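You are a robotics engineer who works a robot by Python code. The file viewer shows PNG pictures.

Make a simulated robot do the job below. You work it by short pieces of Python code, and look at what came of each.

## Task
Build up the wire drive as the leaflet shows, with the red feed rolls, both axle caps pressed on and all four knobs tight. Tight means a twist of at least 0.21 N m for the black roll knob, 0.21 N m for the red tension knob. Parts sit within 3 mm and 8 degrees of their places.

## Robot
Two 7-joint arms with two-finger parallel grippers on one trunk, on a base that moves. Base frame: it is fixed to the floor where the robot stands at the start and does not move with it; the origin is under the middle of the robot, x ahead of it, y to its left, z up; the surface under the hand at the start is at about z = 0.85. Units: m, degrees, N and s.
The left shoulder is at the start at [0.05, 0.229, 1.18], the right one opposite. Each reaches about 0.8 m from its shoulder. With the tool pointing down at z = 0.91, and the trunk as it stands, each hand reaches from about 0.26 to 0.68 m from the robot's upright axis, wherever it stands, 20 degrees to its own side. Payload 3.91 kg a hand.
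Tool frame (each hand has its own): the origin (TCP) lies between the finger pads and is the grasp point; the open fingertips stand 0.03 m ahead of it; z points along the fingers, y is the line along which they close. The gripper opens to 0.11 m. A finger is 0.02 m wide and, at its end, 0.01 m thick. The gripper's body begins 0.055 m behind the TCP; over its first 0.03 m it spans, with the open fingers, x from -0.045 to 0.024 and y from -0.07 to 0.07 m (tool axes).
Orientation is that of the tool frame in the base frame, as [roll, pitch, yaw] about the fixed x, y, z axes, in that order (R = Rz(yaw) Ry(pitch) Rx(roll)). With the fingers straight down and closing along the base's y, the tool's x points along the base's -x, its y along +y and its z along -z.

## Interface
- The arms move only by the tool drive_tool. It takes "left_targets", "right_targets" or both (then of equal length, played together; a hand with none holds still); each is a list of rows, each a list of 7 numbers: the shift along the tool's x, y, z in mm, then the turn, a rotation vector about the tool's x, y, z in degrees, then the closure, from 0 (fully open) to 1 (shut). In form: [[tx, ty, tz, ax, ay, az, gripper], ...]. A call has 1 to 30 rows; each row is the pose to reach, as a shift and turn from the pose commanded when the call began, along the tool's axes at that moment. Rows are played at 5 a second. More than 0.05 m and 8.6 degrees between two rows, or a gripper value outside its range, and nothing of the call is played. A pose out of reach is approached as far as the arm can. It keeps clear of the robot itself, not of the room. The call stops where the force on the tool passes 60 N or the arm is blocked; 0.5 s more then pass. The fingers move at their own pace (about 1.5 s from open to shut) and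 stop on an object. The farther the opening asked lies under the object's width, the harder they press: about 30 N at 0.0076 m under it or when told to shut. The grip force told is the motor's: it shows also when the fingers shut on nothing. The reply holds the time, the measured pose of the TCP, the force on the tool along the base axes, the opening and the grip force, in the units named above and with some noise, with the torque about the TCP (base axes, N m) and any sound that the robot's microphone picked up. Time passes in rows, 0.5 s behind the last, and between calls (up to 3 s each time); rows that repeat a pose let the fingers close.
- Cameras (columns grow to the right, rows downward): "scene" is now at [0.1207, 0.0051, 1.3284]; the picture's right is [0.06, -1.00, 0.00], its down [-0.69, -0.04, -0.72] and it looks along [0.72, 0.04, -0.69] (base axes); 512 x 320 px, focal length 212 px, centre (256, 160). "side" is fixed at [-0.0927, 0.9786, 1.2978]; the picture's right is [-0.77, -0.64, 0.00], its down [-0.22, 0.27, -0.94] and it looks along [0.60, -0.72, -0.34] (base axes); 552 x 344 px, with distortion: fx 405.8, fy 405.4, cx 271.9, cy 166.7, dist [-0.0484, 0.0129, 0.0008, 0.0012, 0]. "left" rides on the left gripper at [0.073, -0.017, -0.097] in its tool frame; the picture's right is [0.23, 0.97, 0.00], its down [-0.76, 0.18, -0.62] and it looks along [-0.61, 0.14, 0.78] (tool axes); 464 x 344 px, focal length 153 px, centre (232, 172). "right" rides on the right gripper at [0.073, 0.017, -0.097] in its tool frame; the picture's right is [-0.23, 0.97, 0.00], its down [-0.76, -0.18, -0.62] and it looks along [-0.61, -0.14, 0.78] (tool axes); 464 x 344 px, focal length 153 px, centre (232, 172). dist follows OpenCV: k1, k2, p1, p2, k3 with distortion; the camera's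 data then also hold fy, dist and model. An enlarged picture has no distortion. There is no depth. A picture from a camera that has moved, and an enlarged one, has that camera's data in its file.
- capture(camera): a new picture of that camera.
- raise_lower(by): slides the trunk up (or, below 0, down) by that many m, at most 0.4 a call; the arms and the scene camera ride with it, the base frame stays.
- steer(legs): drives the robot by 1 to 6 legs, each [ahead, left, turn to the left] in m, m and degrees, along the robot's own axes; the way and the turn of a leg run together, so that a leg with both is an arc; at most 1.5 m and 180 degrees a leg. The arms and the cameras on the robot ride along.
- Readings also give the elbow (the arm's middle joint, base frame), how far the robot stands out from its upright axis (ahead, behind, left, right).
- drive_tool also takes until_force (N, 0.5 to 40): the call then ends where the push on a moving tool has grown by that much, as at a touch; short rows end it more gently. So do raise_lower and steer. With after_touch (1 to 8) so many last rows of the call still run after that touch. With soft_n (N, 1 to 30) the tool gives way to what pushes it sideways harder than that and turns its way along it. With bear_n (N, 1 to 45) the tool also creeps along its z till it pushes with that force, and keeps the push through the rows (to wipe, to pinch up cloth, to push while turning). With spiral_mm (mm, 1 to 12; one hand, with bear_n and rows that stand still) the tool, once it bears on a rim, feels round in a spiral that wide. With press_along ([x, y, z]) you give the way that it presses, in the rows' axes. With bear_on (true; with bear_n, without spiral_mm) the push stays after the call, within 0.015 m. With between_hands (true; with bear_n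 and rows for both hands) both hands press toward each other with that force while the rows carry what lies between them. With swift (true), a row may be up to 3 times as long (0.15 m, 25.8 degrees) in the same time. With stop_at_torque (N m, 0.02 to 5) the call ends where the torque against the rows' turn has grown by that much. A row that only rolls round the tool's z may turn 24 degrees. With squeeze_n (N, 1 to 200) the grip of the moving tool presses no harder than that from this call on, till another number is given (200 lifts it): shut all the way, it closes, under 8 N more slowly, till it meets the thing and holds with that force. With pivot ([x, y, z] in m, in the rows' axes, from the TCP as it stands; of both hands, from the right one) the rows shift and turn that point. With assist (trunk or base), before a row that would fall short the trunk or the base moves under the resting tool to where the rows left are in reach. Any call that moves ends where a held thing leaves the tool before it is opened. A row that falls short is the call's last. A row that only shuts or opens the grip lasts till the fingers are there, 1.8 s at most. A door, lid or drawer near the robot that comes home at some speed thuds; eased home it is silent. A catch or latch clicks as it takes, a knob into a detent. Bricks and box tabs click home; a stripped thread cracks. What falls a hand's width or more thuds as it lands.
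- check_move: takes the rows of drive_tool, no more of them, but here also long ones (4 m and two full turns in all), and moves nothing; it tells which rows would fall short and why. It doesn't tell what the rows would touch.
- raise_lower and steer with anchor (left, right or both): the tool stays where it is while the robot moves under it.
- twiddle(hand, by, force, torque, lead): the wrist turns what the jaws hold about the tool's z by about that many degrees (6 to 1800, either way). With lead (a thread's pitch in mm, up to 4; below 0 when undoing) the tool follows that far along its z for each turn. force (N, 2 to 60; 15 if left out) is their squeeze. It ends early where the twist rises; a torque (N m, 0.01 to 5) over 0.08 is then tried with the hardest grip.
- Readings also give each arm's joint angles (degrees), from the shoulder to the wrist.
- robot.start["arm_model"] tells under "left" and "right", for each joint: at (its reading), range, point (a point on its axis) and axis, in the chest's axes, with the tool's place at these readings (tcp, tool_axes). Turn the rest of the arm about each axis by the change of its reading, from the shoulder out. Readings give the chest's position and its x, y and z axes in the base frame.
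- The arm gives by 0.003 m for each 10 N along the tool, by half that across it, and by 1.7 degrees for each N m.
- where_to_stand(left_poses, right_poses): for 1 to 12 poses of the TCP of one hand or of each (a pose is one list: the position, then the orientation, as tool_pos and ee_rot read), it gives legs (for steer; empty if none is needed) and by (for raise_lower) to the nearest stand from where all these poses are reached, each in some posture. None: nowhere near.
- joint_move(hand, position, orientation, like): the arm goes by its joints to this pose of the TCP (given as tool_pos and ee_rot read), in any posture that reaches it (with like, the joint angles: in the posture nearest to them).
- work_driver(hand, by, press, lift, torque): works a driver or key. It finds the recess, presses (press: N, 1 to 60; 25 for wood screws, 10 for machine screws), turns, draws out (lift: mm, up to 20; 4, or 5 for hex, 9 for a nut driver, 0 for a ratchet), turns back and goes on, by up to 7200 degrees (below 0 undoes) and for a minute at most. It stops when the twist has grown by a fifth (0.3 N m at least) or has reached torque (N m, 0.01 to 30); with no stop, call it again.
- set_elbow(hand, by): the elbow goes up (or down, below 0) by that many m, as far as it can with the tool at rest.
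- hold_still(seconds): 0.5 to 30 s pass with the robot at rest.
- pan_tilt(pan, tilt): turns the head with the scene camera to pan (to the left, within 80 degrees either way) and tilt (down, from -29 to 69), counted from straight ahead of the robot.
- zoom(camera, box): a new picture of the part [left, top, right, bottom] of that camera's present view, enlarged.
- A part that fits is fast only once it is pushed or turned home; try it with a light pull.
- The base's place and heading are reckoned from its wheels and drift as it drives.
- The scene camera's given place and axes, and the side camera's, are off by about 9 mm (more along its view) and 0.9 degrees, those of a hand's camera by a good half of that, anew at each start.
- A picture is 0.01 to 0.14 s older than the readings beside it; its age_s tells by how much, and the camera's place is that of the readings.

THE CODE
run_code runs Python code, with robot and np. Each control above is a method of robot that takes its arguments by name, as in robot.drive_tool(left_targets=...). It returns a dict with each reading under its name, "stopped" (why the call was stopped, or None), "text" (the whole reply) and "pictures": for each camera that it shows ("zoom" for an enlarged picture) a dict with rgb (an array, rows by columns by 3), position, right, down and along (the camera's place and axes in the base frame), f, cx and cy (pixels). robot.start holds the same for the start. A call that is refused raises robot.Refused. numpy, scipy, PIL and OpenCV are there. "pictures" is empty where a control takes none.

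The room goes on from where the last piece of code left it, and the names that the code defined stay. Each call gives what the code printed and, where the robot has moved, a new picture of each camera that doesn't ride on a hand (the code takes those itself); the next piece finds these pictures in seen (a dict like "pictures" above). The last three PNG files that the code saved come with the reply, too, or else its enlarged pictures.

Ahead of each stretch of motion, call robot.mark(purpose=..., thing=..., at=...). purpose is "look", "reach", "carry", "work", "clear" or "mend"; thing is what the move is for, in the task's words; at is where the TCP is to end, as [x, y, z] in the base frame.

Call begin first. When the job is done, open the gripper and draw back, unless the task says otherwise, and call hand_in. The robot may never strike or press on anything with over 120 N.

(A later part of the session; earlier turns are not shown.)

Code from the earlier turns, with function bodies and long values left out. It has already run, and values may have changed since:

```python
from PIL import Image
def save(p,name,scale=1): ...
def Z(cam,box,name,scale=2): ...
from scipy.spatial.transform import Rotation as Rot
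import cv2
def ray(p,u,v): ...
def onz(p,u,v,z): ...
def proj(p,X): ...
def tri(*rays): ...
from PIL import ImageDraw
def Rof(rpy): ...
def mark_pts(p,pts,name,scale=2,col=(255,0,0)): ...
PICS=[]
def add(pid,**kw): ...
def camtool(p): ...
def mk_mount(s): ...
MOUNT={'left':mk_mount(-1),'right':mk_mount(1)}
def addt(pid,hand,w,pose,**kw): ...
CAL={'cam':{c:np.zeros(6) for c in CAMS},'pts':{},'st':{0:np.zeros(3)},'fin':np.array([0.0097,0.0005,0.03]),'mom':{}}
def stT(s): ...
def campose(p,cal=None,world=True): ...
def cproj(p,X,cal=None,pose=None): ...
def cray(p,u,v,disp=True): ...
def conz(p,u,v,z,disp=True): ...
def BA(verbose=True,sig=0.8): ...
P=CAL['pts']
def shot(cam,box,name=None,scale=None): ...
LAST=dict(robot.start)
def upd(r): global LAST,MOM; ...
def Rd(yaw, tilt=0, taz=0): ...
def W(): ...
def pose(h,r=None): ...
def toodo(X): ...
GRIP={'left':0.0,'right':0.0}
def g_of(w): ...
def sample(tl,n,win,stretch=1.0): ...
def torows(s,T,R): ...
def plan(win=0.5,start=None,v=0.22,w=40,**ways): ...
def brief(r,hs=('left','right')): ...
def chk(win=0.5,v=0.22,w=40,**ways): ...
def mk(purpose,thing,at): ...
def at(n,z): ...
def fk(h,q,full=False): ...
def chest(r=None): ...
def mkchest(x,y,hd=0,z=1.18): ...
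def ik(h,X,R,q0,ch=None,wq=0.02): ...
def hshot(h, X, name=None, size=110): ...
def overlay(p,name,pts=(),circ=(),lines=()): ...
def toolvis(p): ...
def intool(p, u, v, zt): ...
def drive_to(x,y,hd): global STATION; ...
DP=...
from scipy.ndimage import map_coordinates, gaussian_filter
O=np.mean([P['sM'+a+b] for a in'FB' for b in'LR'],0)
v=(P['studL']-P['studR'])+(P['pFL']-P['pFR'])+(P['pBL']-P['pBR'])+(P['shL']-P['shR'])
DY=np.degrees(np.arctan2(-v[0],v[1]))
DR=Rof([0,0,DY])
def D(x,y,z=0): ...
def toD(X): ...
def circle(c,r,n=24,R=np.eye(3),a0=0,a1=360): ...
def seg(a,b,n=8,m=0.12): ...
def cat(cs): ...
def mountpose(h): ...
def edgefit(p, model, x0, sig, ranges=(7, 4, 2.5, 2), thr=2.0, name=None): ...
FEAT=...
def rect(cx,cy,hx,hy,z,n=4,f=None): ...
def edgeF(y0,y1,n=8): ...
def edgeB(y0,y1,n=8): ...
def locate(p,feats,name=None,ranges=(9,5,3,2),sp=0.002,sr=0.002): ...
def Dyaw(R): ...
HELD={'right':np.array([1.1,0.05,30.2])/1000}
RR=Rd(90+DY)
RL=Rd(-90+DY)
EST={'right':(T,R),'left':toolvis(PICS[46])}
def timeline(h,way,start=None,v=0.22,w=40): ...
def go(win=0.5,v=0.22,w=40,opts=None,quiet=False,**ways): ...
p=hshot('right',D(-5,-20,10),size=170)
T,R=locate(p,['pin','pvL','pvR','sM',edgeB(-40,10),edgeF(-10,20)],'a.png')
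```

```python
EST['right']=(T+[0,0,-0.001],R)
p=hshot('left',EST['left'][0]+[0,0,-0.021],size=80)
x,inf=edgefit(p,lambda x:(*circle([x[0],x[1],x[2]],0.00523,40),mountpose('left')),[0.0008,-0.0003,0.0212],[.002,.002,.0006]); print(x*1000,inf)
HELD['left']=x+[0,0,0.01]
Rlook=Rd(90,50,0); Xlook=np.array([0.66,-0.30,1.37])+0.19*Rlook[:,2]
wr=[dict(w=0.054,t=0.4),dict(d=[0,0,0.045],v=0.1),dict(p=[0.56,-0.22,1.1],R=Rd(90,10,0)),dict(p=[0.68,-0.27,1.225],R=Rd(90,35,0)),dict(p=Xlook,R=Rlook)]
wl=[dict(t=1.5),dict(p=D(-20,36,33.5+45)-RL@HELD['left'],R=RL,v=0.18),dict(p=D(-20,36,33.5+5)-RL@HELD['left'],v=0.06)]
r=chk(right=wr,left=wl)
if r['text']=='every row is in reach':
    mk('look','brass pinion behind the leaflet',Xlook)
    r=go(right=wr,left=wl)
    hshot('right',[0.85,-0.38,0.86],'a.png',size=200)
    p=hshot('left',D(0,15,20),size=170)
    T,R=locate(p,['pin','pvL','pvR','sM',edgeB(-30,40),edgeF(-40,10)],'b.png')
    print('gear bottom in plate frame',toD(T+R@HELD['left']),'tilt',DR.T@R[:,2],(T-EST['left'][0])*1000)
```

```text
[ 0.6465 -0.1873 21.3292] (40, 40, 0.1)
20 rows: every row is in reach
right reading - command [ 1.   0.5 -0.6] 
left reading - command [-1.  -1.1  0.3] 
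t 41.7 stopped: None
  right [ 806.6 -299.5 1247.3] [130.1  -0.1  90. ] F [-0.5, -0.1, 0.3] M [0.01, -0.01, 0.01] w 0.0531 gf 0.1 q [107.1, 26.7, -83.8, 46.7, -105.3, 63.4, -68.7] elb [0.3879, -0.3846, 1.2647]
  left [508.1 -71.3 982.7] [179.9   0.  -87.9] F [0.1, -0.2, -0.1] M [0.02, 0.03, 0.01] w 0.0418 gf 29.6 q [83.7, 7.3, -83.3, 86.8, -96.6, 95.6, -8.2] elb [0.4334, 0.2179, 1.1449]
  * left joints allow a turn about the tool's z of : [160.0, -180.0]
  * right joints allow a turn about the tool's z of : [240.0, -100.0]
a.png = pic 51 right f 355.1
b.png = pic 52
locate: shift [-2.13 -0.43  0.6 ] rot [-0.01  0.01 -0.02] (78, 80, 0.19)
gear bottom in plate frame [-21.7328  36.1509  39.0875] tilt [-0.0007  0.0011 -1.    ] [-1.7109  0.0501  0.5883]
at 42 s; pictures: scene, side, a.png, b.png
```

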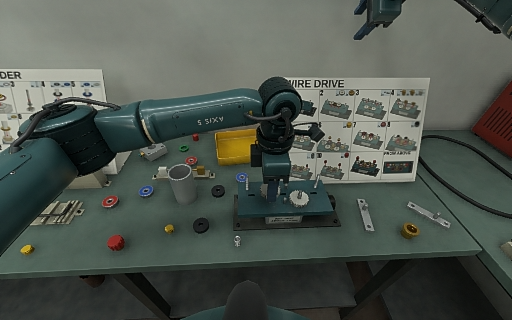

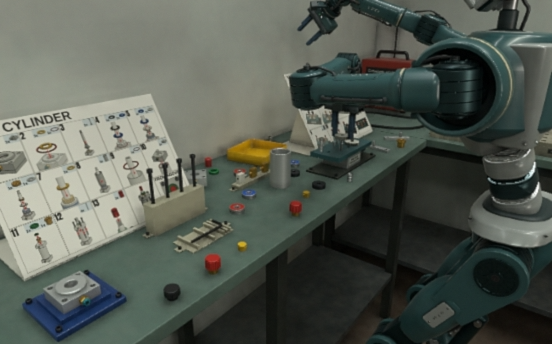

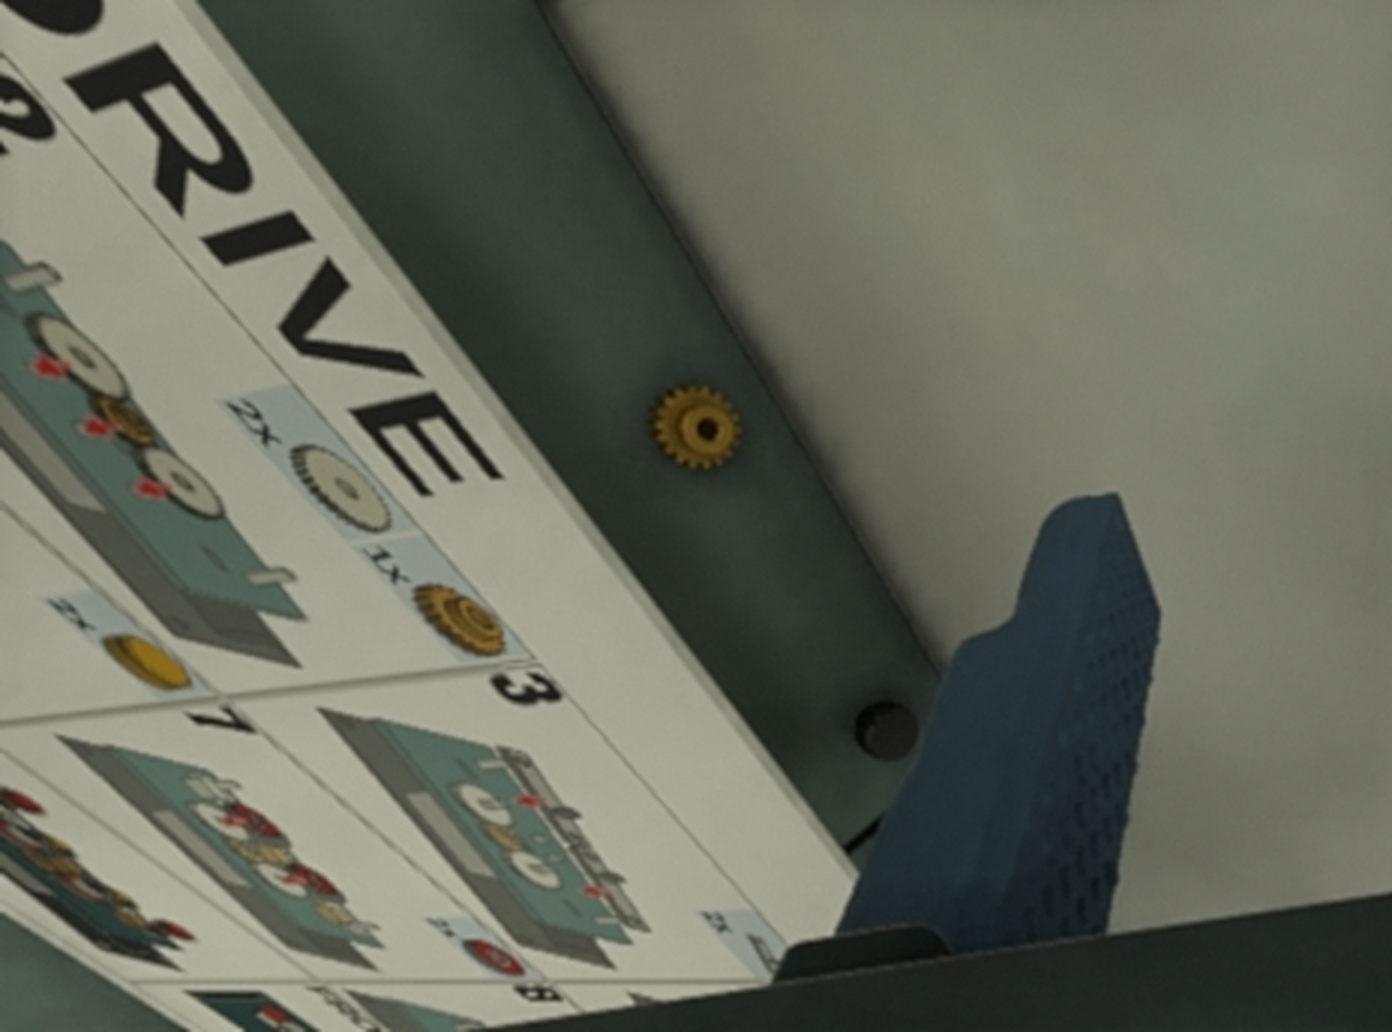

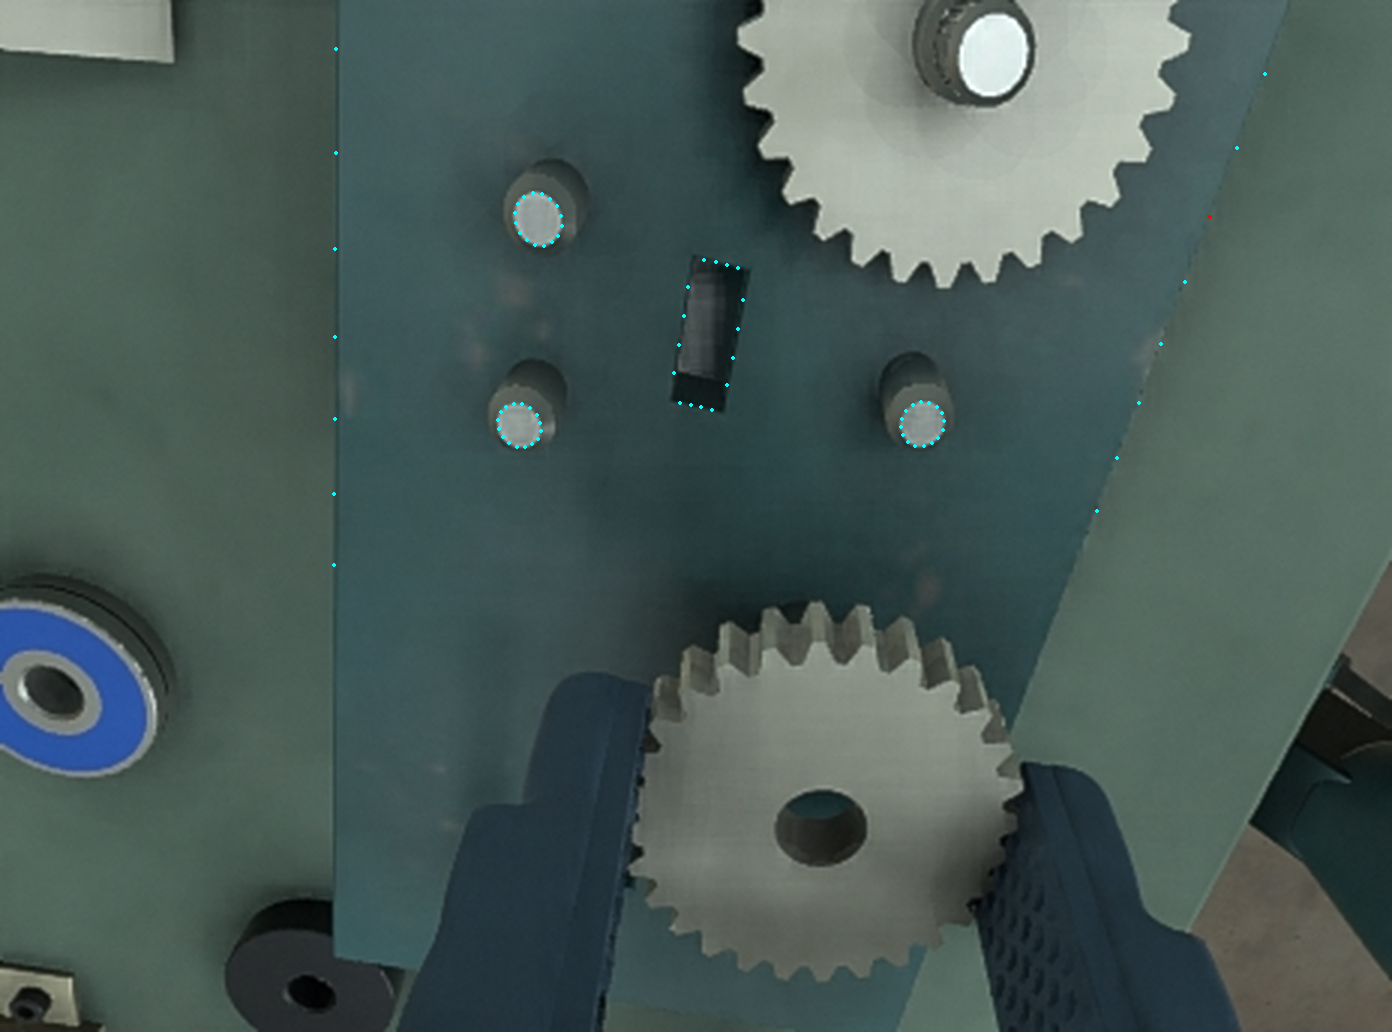

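```python
EST['left']=(T,R)
mk('carry','second white gear onto the left shaft',D(-20,36,31))
r=go(win=0.2,opts=dict(until_force=6),left=[dict(p=D(-20,36,37)-R@HELD['left'],t=0.3),dict(p=D(-20,36,33)-R@HELD['left'],v=0.02),dict(p=D(-20,36,-0.7)-R@HELD['left'],v=0.025)])
p=hshot('left',D(-5,20,10),size=170)
T,R=locate(p,['pin','pvL','pvR','sM',edgeB(-10,40),edgeF(-20,10)])
print('gear bottom in plate frame',toD(T+R@HELD['left']))
hshot('scene',D(0,0,10),'c.png',size=110)
pk=conz(PICS[51],707,429,0.871); bk=conz(PICS[51],888,735,0.871); print(pk,bk)
hshot('right',pk,'a.png',size=78); hshot('right',bk,'b.png',size=78);
```

```text
left reading - command [ 2.  -1.8  1.5] (took the reading)
t 44.7 stopped: stopped in row 11 (left hand): the force on the tool changed by as much as was asked; the commanded pose now lies on the row's line, as far along as the tool got
  left [511.2 -72.  944.7] [179.7  -0.1 -88.1] F [-0.3, -0.4, 0.5] M [0.01, -0.03, -0.02] w 0.0418 gf 29.3 q [80.4, 7.1, -85.9, 85.4, -99.5, 92.1, -9.4] elb [0.4316, 0.2161, 1.1262]
  * left joints allow a turn about the tool's z of : [160.0, -190.0]
  * stopped in row 11 (left hand) : the force on the tool changed by as much as was asked; the commanded pose now lies on the row's line, as far along as the tool got
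locate: shift [-1.01  0.77  1.3 ] rot [ 0.    0.03 -0.04] (79, 80, 0.2)
gear bottom in plate frame [-19.5533  35.2659   1.4939]
c.png = pic 54 scene f 986.0
[ 0.8681 -0.3499  0.871 ] [ 0.8671 -0.5063  0.871 ]
a.png = pic 55 right f 909.4
b.png = pic 56 right f 910.5
at 45 s; pictures: scene, side, c.png, a.png, b.png
```

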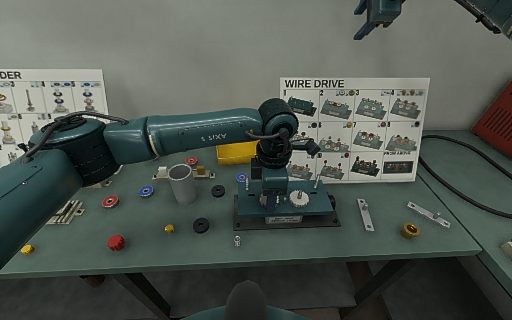

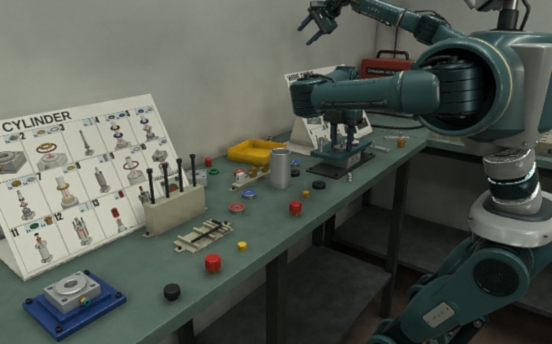

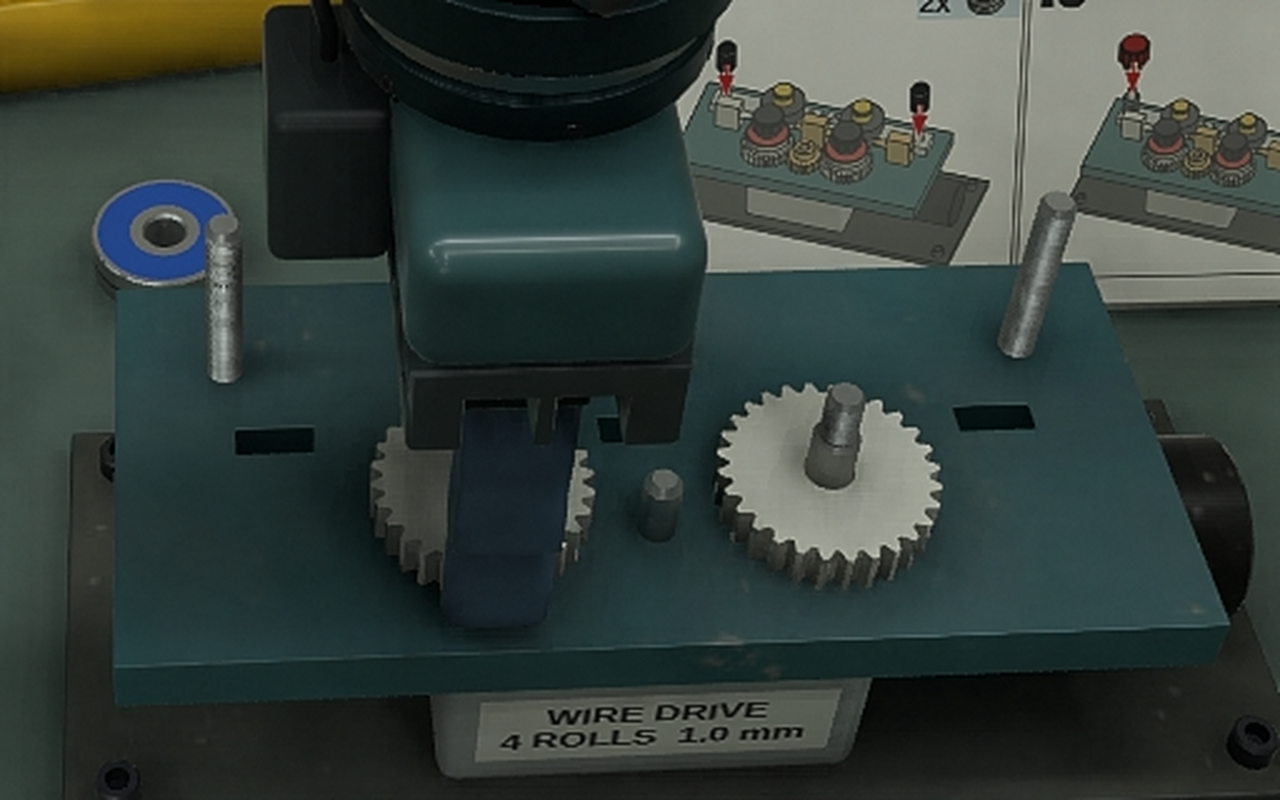

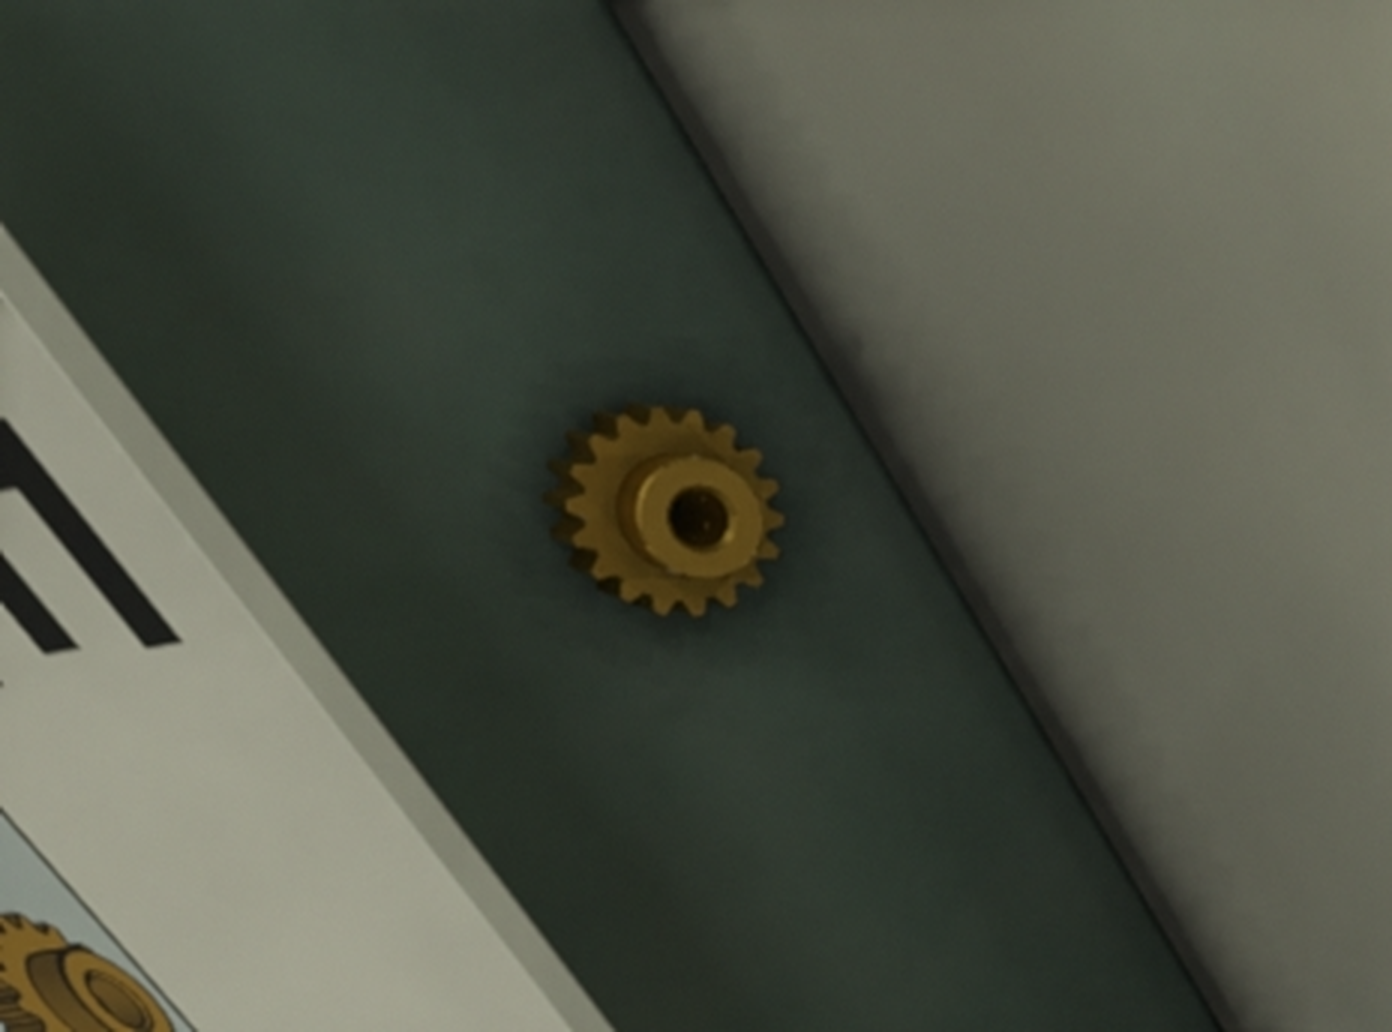

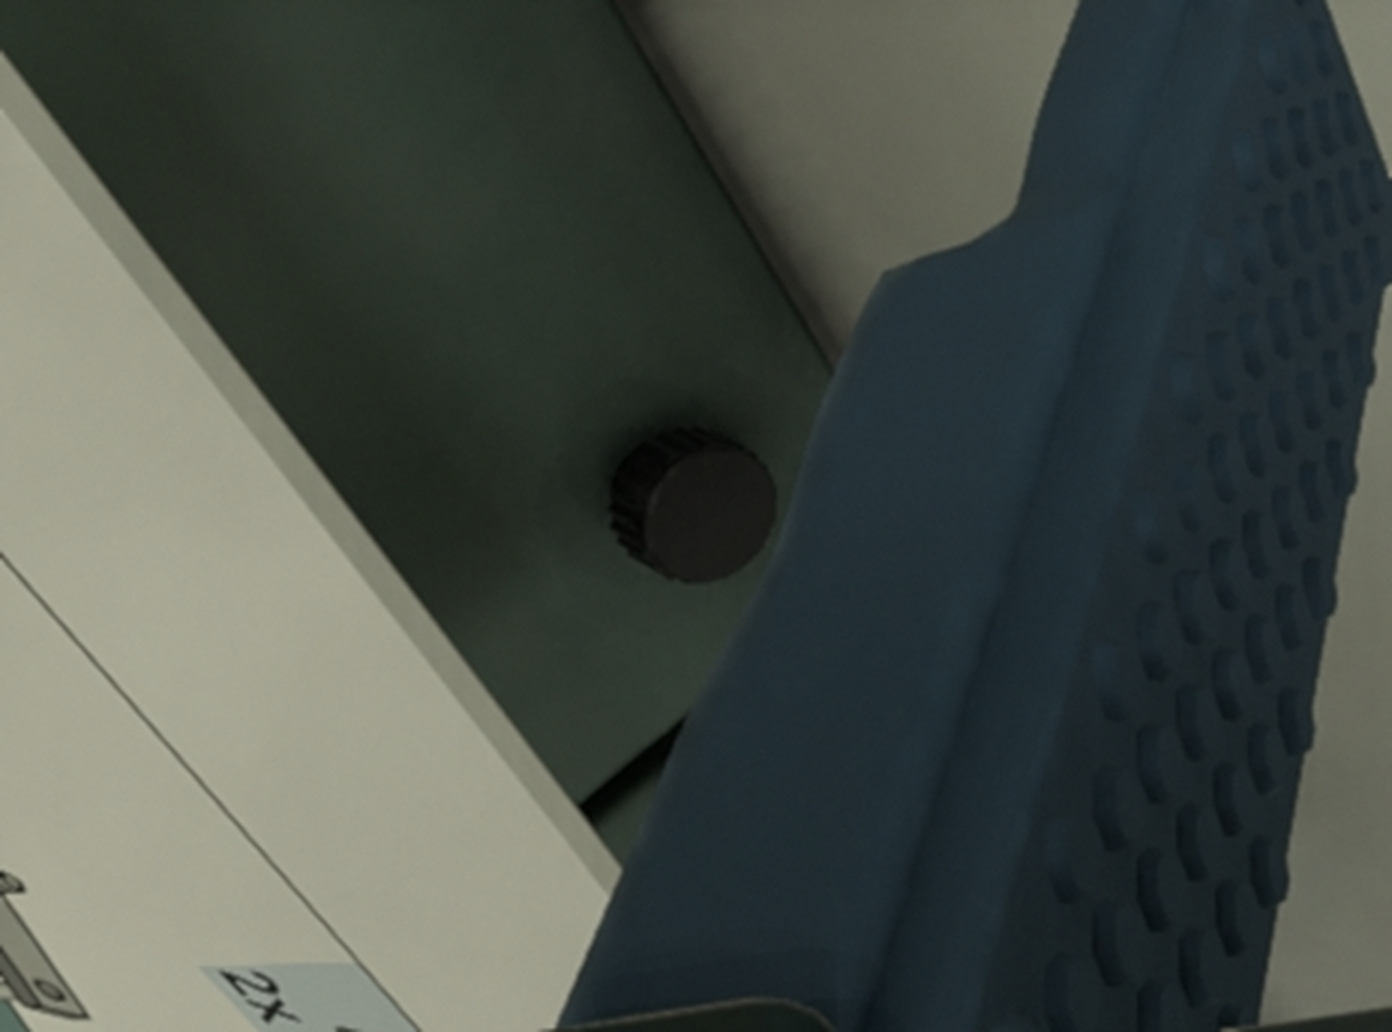

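```python
EST['left']=(T,R)
shot('right',[0,0,330,245],'a.png')
shot('scene',[380,60,512,220],'b.png')
shot('side',[290,0,450,110],'c.png')
for u,v in((610,5),(900,485),(1222,1025)): print('wall',conz(PICS[55],u,v,0.851))
for u,v in((545,5),(935,665)): print('wall',conz(PICS[51],u,v,0.851))
for u,v in((197,5),(520,430),(855,865)): print('top edge back',conz(PICS[51],u,v,1.112))
print('bench end',conz(PICS[56],582,803,0.851),conz(PICS[56],686,717,0.851))
pk=conz(PICS[55],699,517,0.869); bk=conz(PICS[56],711,515,0.871); print(pk,bk)
print('pinion tips',[ (conz(PICS[55],u,v,0.861)*1000).round(1) for u,v in((784,519),(566,500),(693,409),(663,616))])
print('hub',[ (conz(PICS[55],u,v,0.869)*1000).round(1) for u,v in((763,520),(635,512),(696,456),(700,578))])
```

```text
a.png = pic 57 right f 214.9
b.png = pic 58 scene f 423.7
c.png = pic 59 side f 1246.3
wall [ 0.9013 -0.287   0.851 ]
wall [ 0.9049 -0.3649  0.851 ]
wall [ 0.9095 -0.4781  0.851 ]
wall [ 0.9001 -0.2139  0.851 ]
wall [ 0.9107 -0.502   0.851 ]
top edge back [ 0.7711 -0.2173  1.112 ]
top edge back [ 0.7729 -0.2753  1.112 ]
top edge back [ 0.7769 -0.3805  1.112 ]
bench end [ 0.8264 -0.5546  0.851 ] [ 0.8511 -0.5537  0.851 ]
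[ 0.8689 -0.3507  0.869 ] [ 0.8694 -0.5079  0.871 ]
pinion tips [array([ 882.4, -358.7,  861. ]), array([ 855.8, -342.4,  861. ]), array([ 878.8, -338.7,  861. ]), array([ 858.8, -363.2,  861. ])]
hub [array([ 877. , -355.2,  869. ]), array([ 861.2, -346.1,  869. ]), array([ 873.2, -342.9,  869. ]), array([ 864.3, -358.5,  869. ])]
at 45 s; pictures: a.png, b.png, c.png
```

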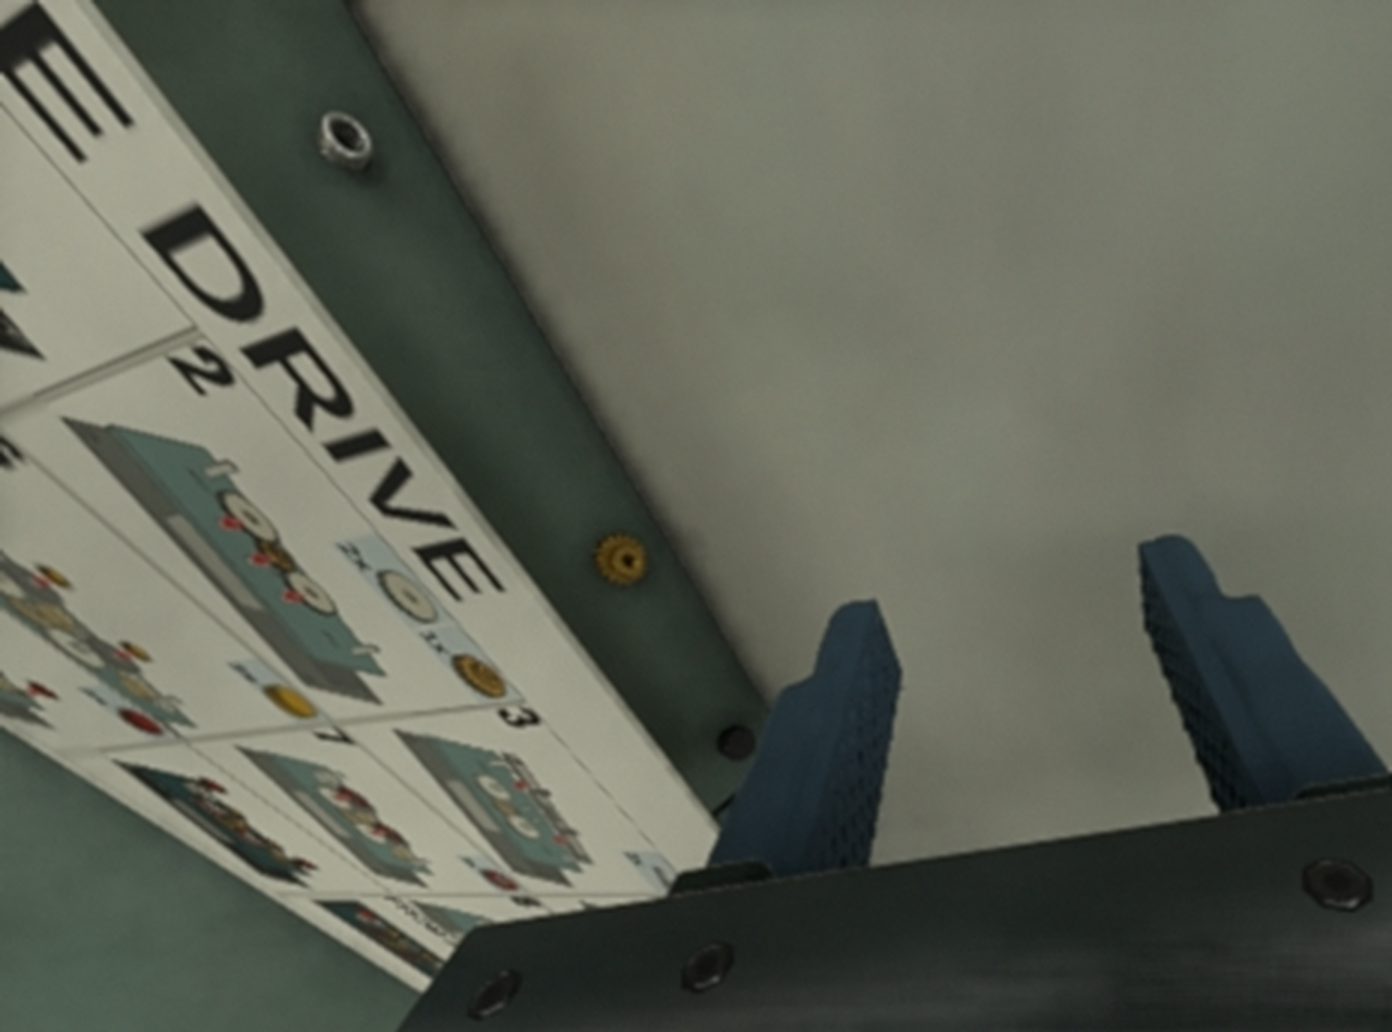

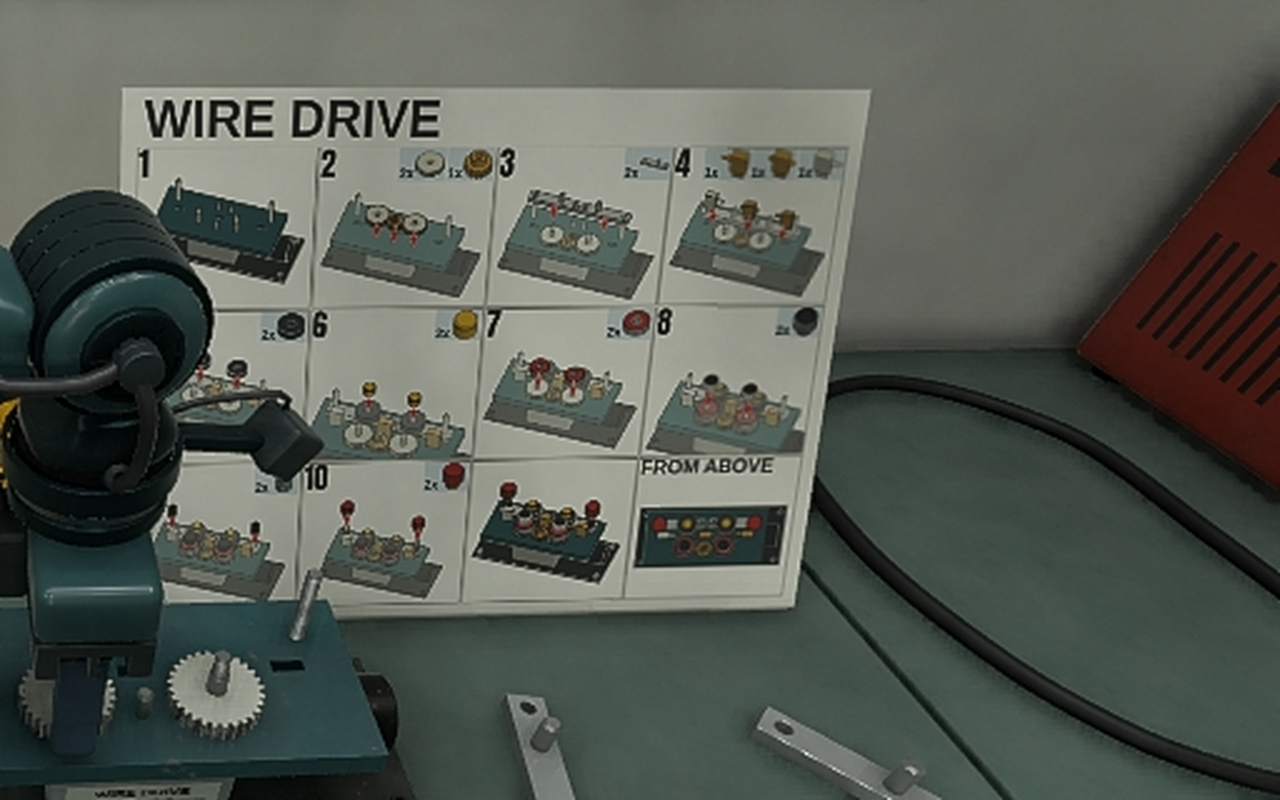

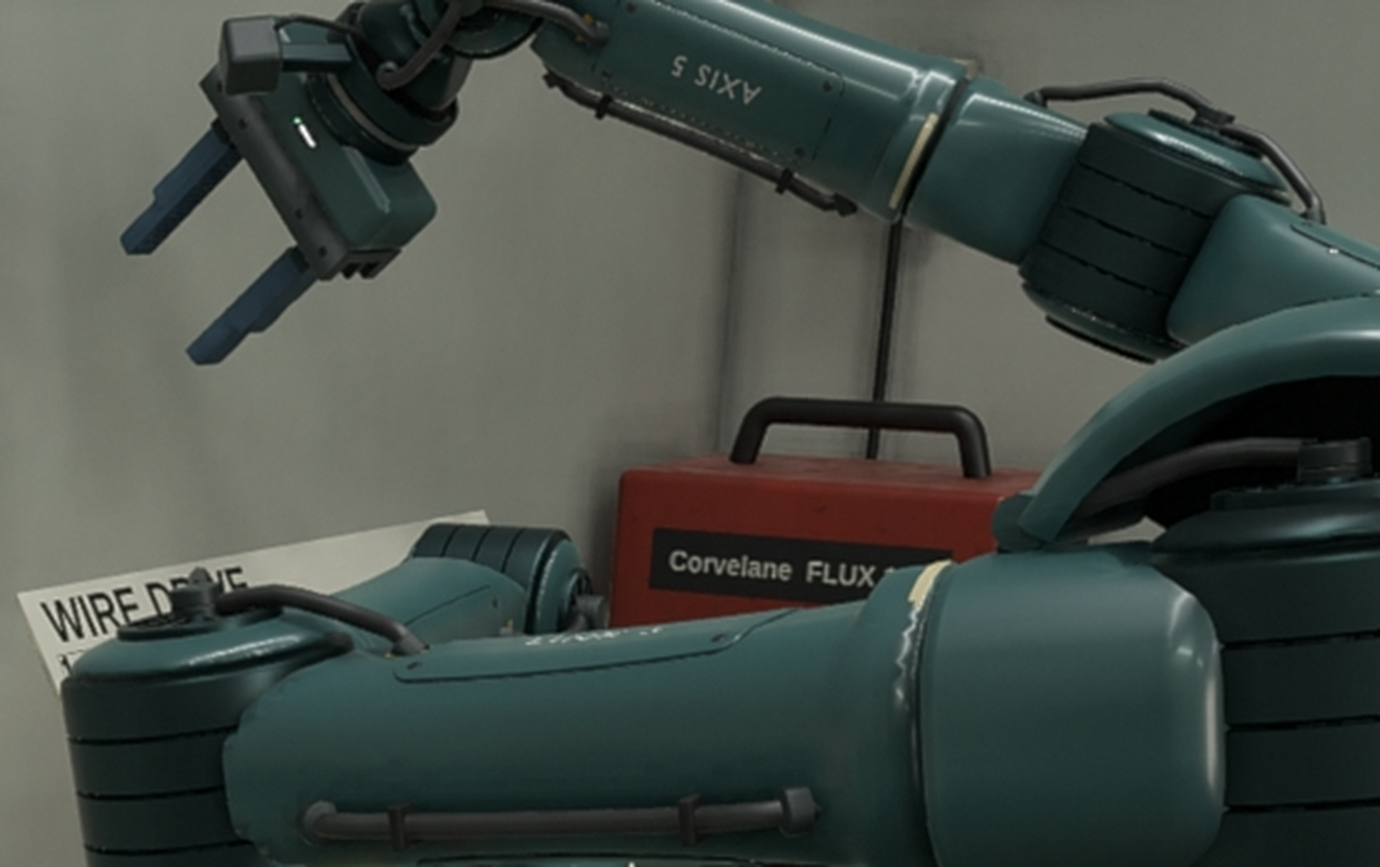

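```python
add(57,spring2=(346,133))
def box_lines(T,R,lo,hi):
    c=[T+R@np.array([x,y,z]) for x in(lo[0],hi[0]) for y in(lo[1],hi[1]) for z in(lo[2],hi[2])]
    return [[c[i],c[j]] for i in range(8) for j in range(i+1,8) if bin(i^j).count('1')==1]
def ring(c,ax,r):
    ax=ax/np.linalg.norm(ax);a=np.cross(ax,[0.3,0.5,0.8]);a/=np.linalg.norm(a);b=np.cross(ax,a);t=np.linspace(0,2*np.pi,33)[:,None]
    return list(c+r*(np.cos(t)*a+np.sin(t)*b))
def armlines(h):
    T,R=EST[h];c,C=chest();Tf,Rf,pts,axs=fk(h,LAST[h+'_joint angles'],True);off=T-(c+C@Tf);pts=c+pts@C.T+off;axs=axs@C.T
    s=-1 if h=='left' else 1
    L=box_lines(T,R,(-.024,-.055,-.075),(.024,.055,-.055))+box_lines(T,R,(-.024,-.052,-.108),(.024,.052,-.075))+box_lines(T,R,(-.045,-.02,-.115),(-.024,.02,-.08))
    L+=[ring(T-R[:,2]*z,R[:,2],0.035) for z in(0.12,0.15)]+[ring(pts[5]+axs[5]*d,axs[5],0.035) for d in(-0.03,0.03)]
    L+=[ring(pts[5]-axs[4]*d*np.sign(axs[4]@(pts[5]-pts[3])),axs[4],0.035) for d in(0.06,0.12,0.2)]
    return L
p=hshot('scene',EST['left'][0]+[0,0.03,0.13],size=190); overlay(p,'a.png',lines=armlines('left'))
p=hshot('side',EST['right'][0]-EST['right'][1][:,2]*0.12,size=120); overlay(p,'b.png',lines=armlines('right'))
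p=hshot('side',EST['left'][0]+[0,0.0,0.1],size=150); overlay(p,'c.png',lines=armlines('left'))
```

```text
a.png = pic 60 scene
b.png = pic 61 side
c.png = pic 62 side
at 45 s; pictures: a.png, b.png, c.png
```

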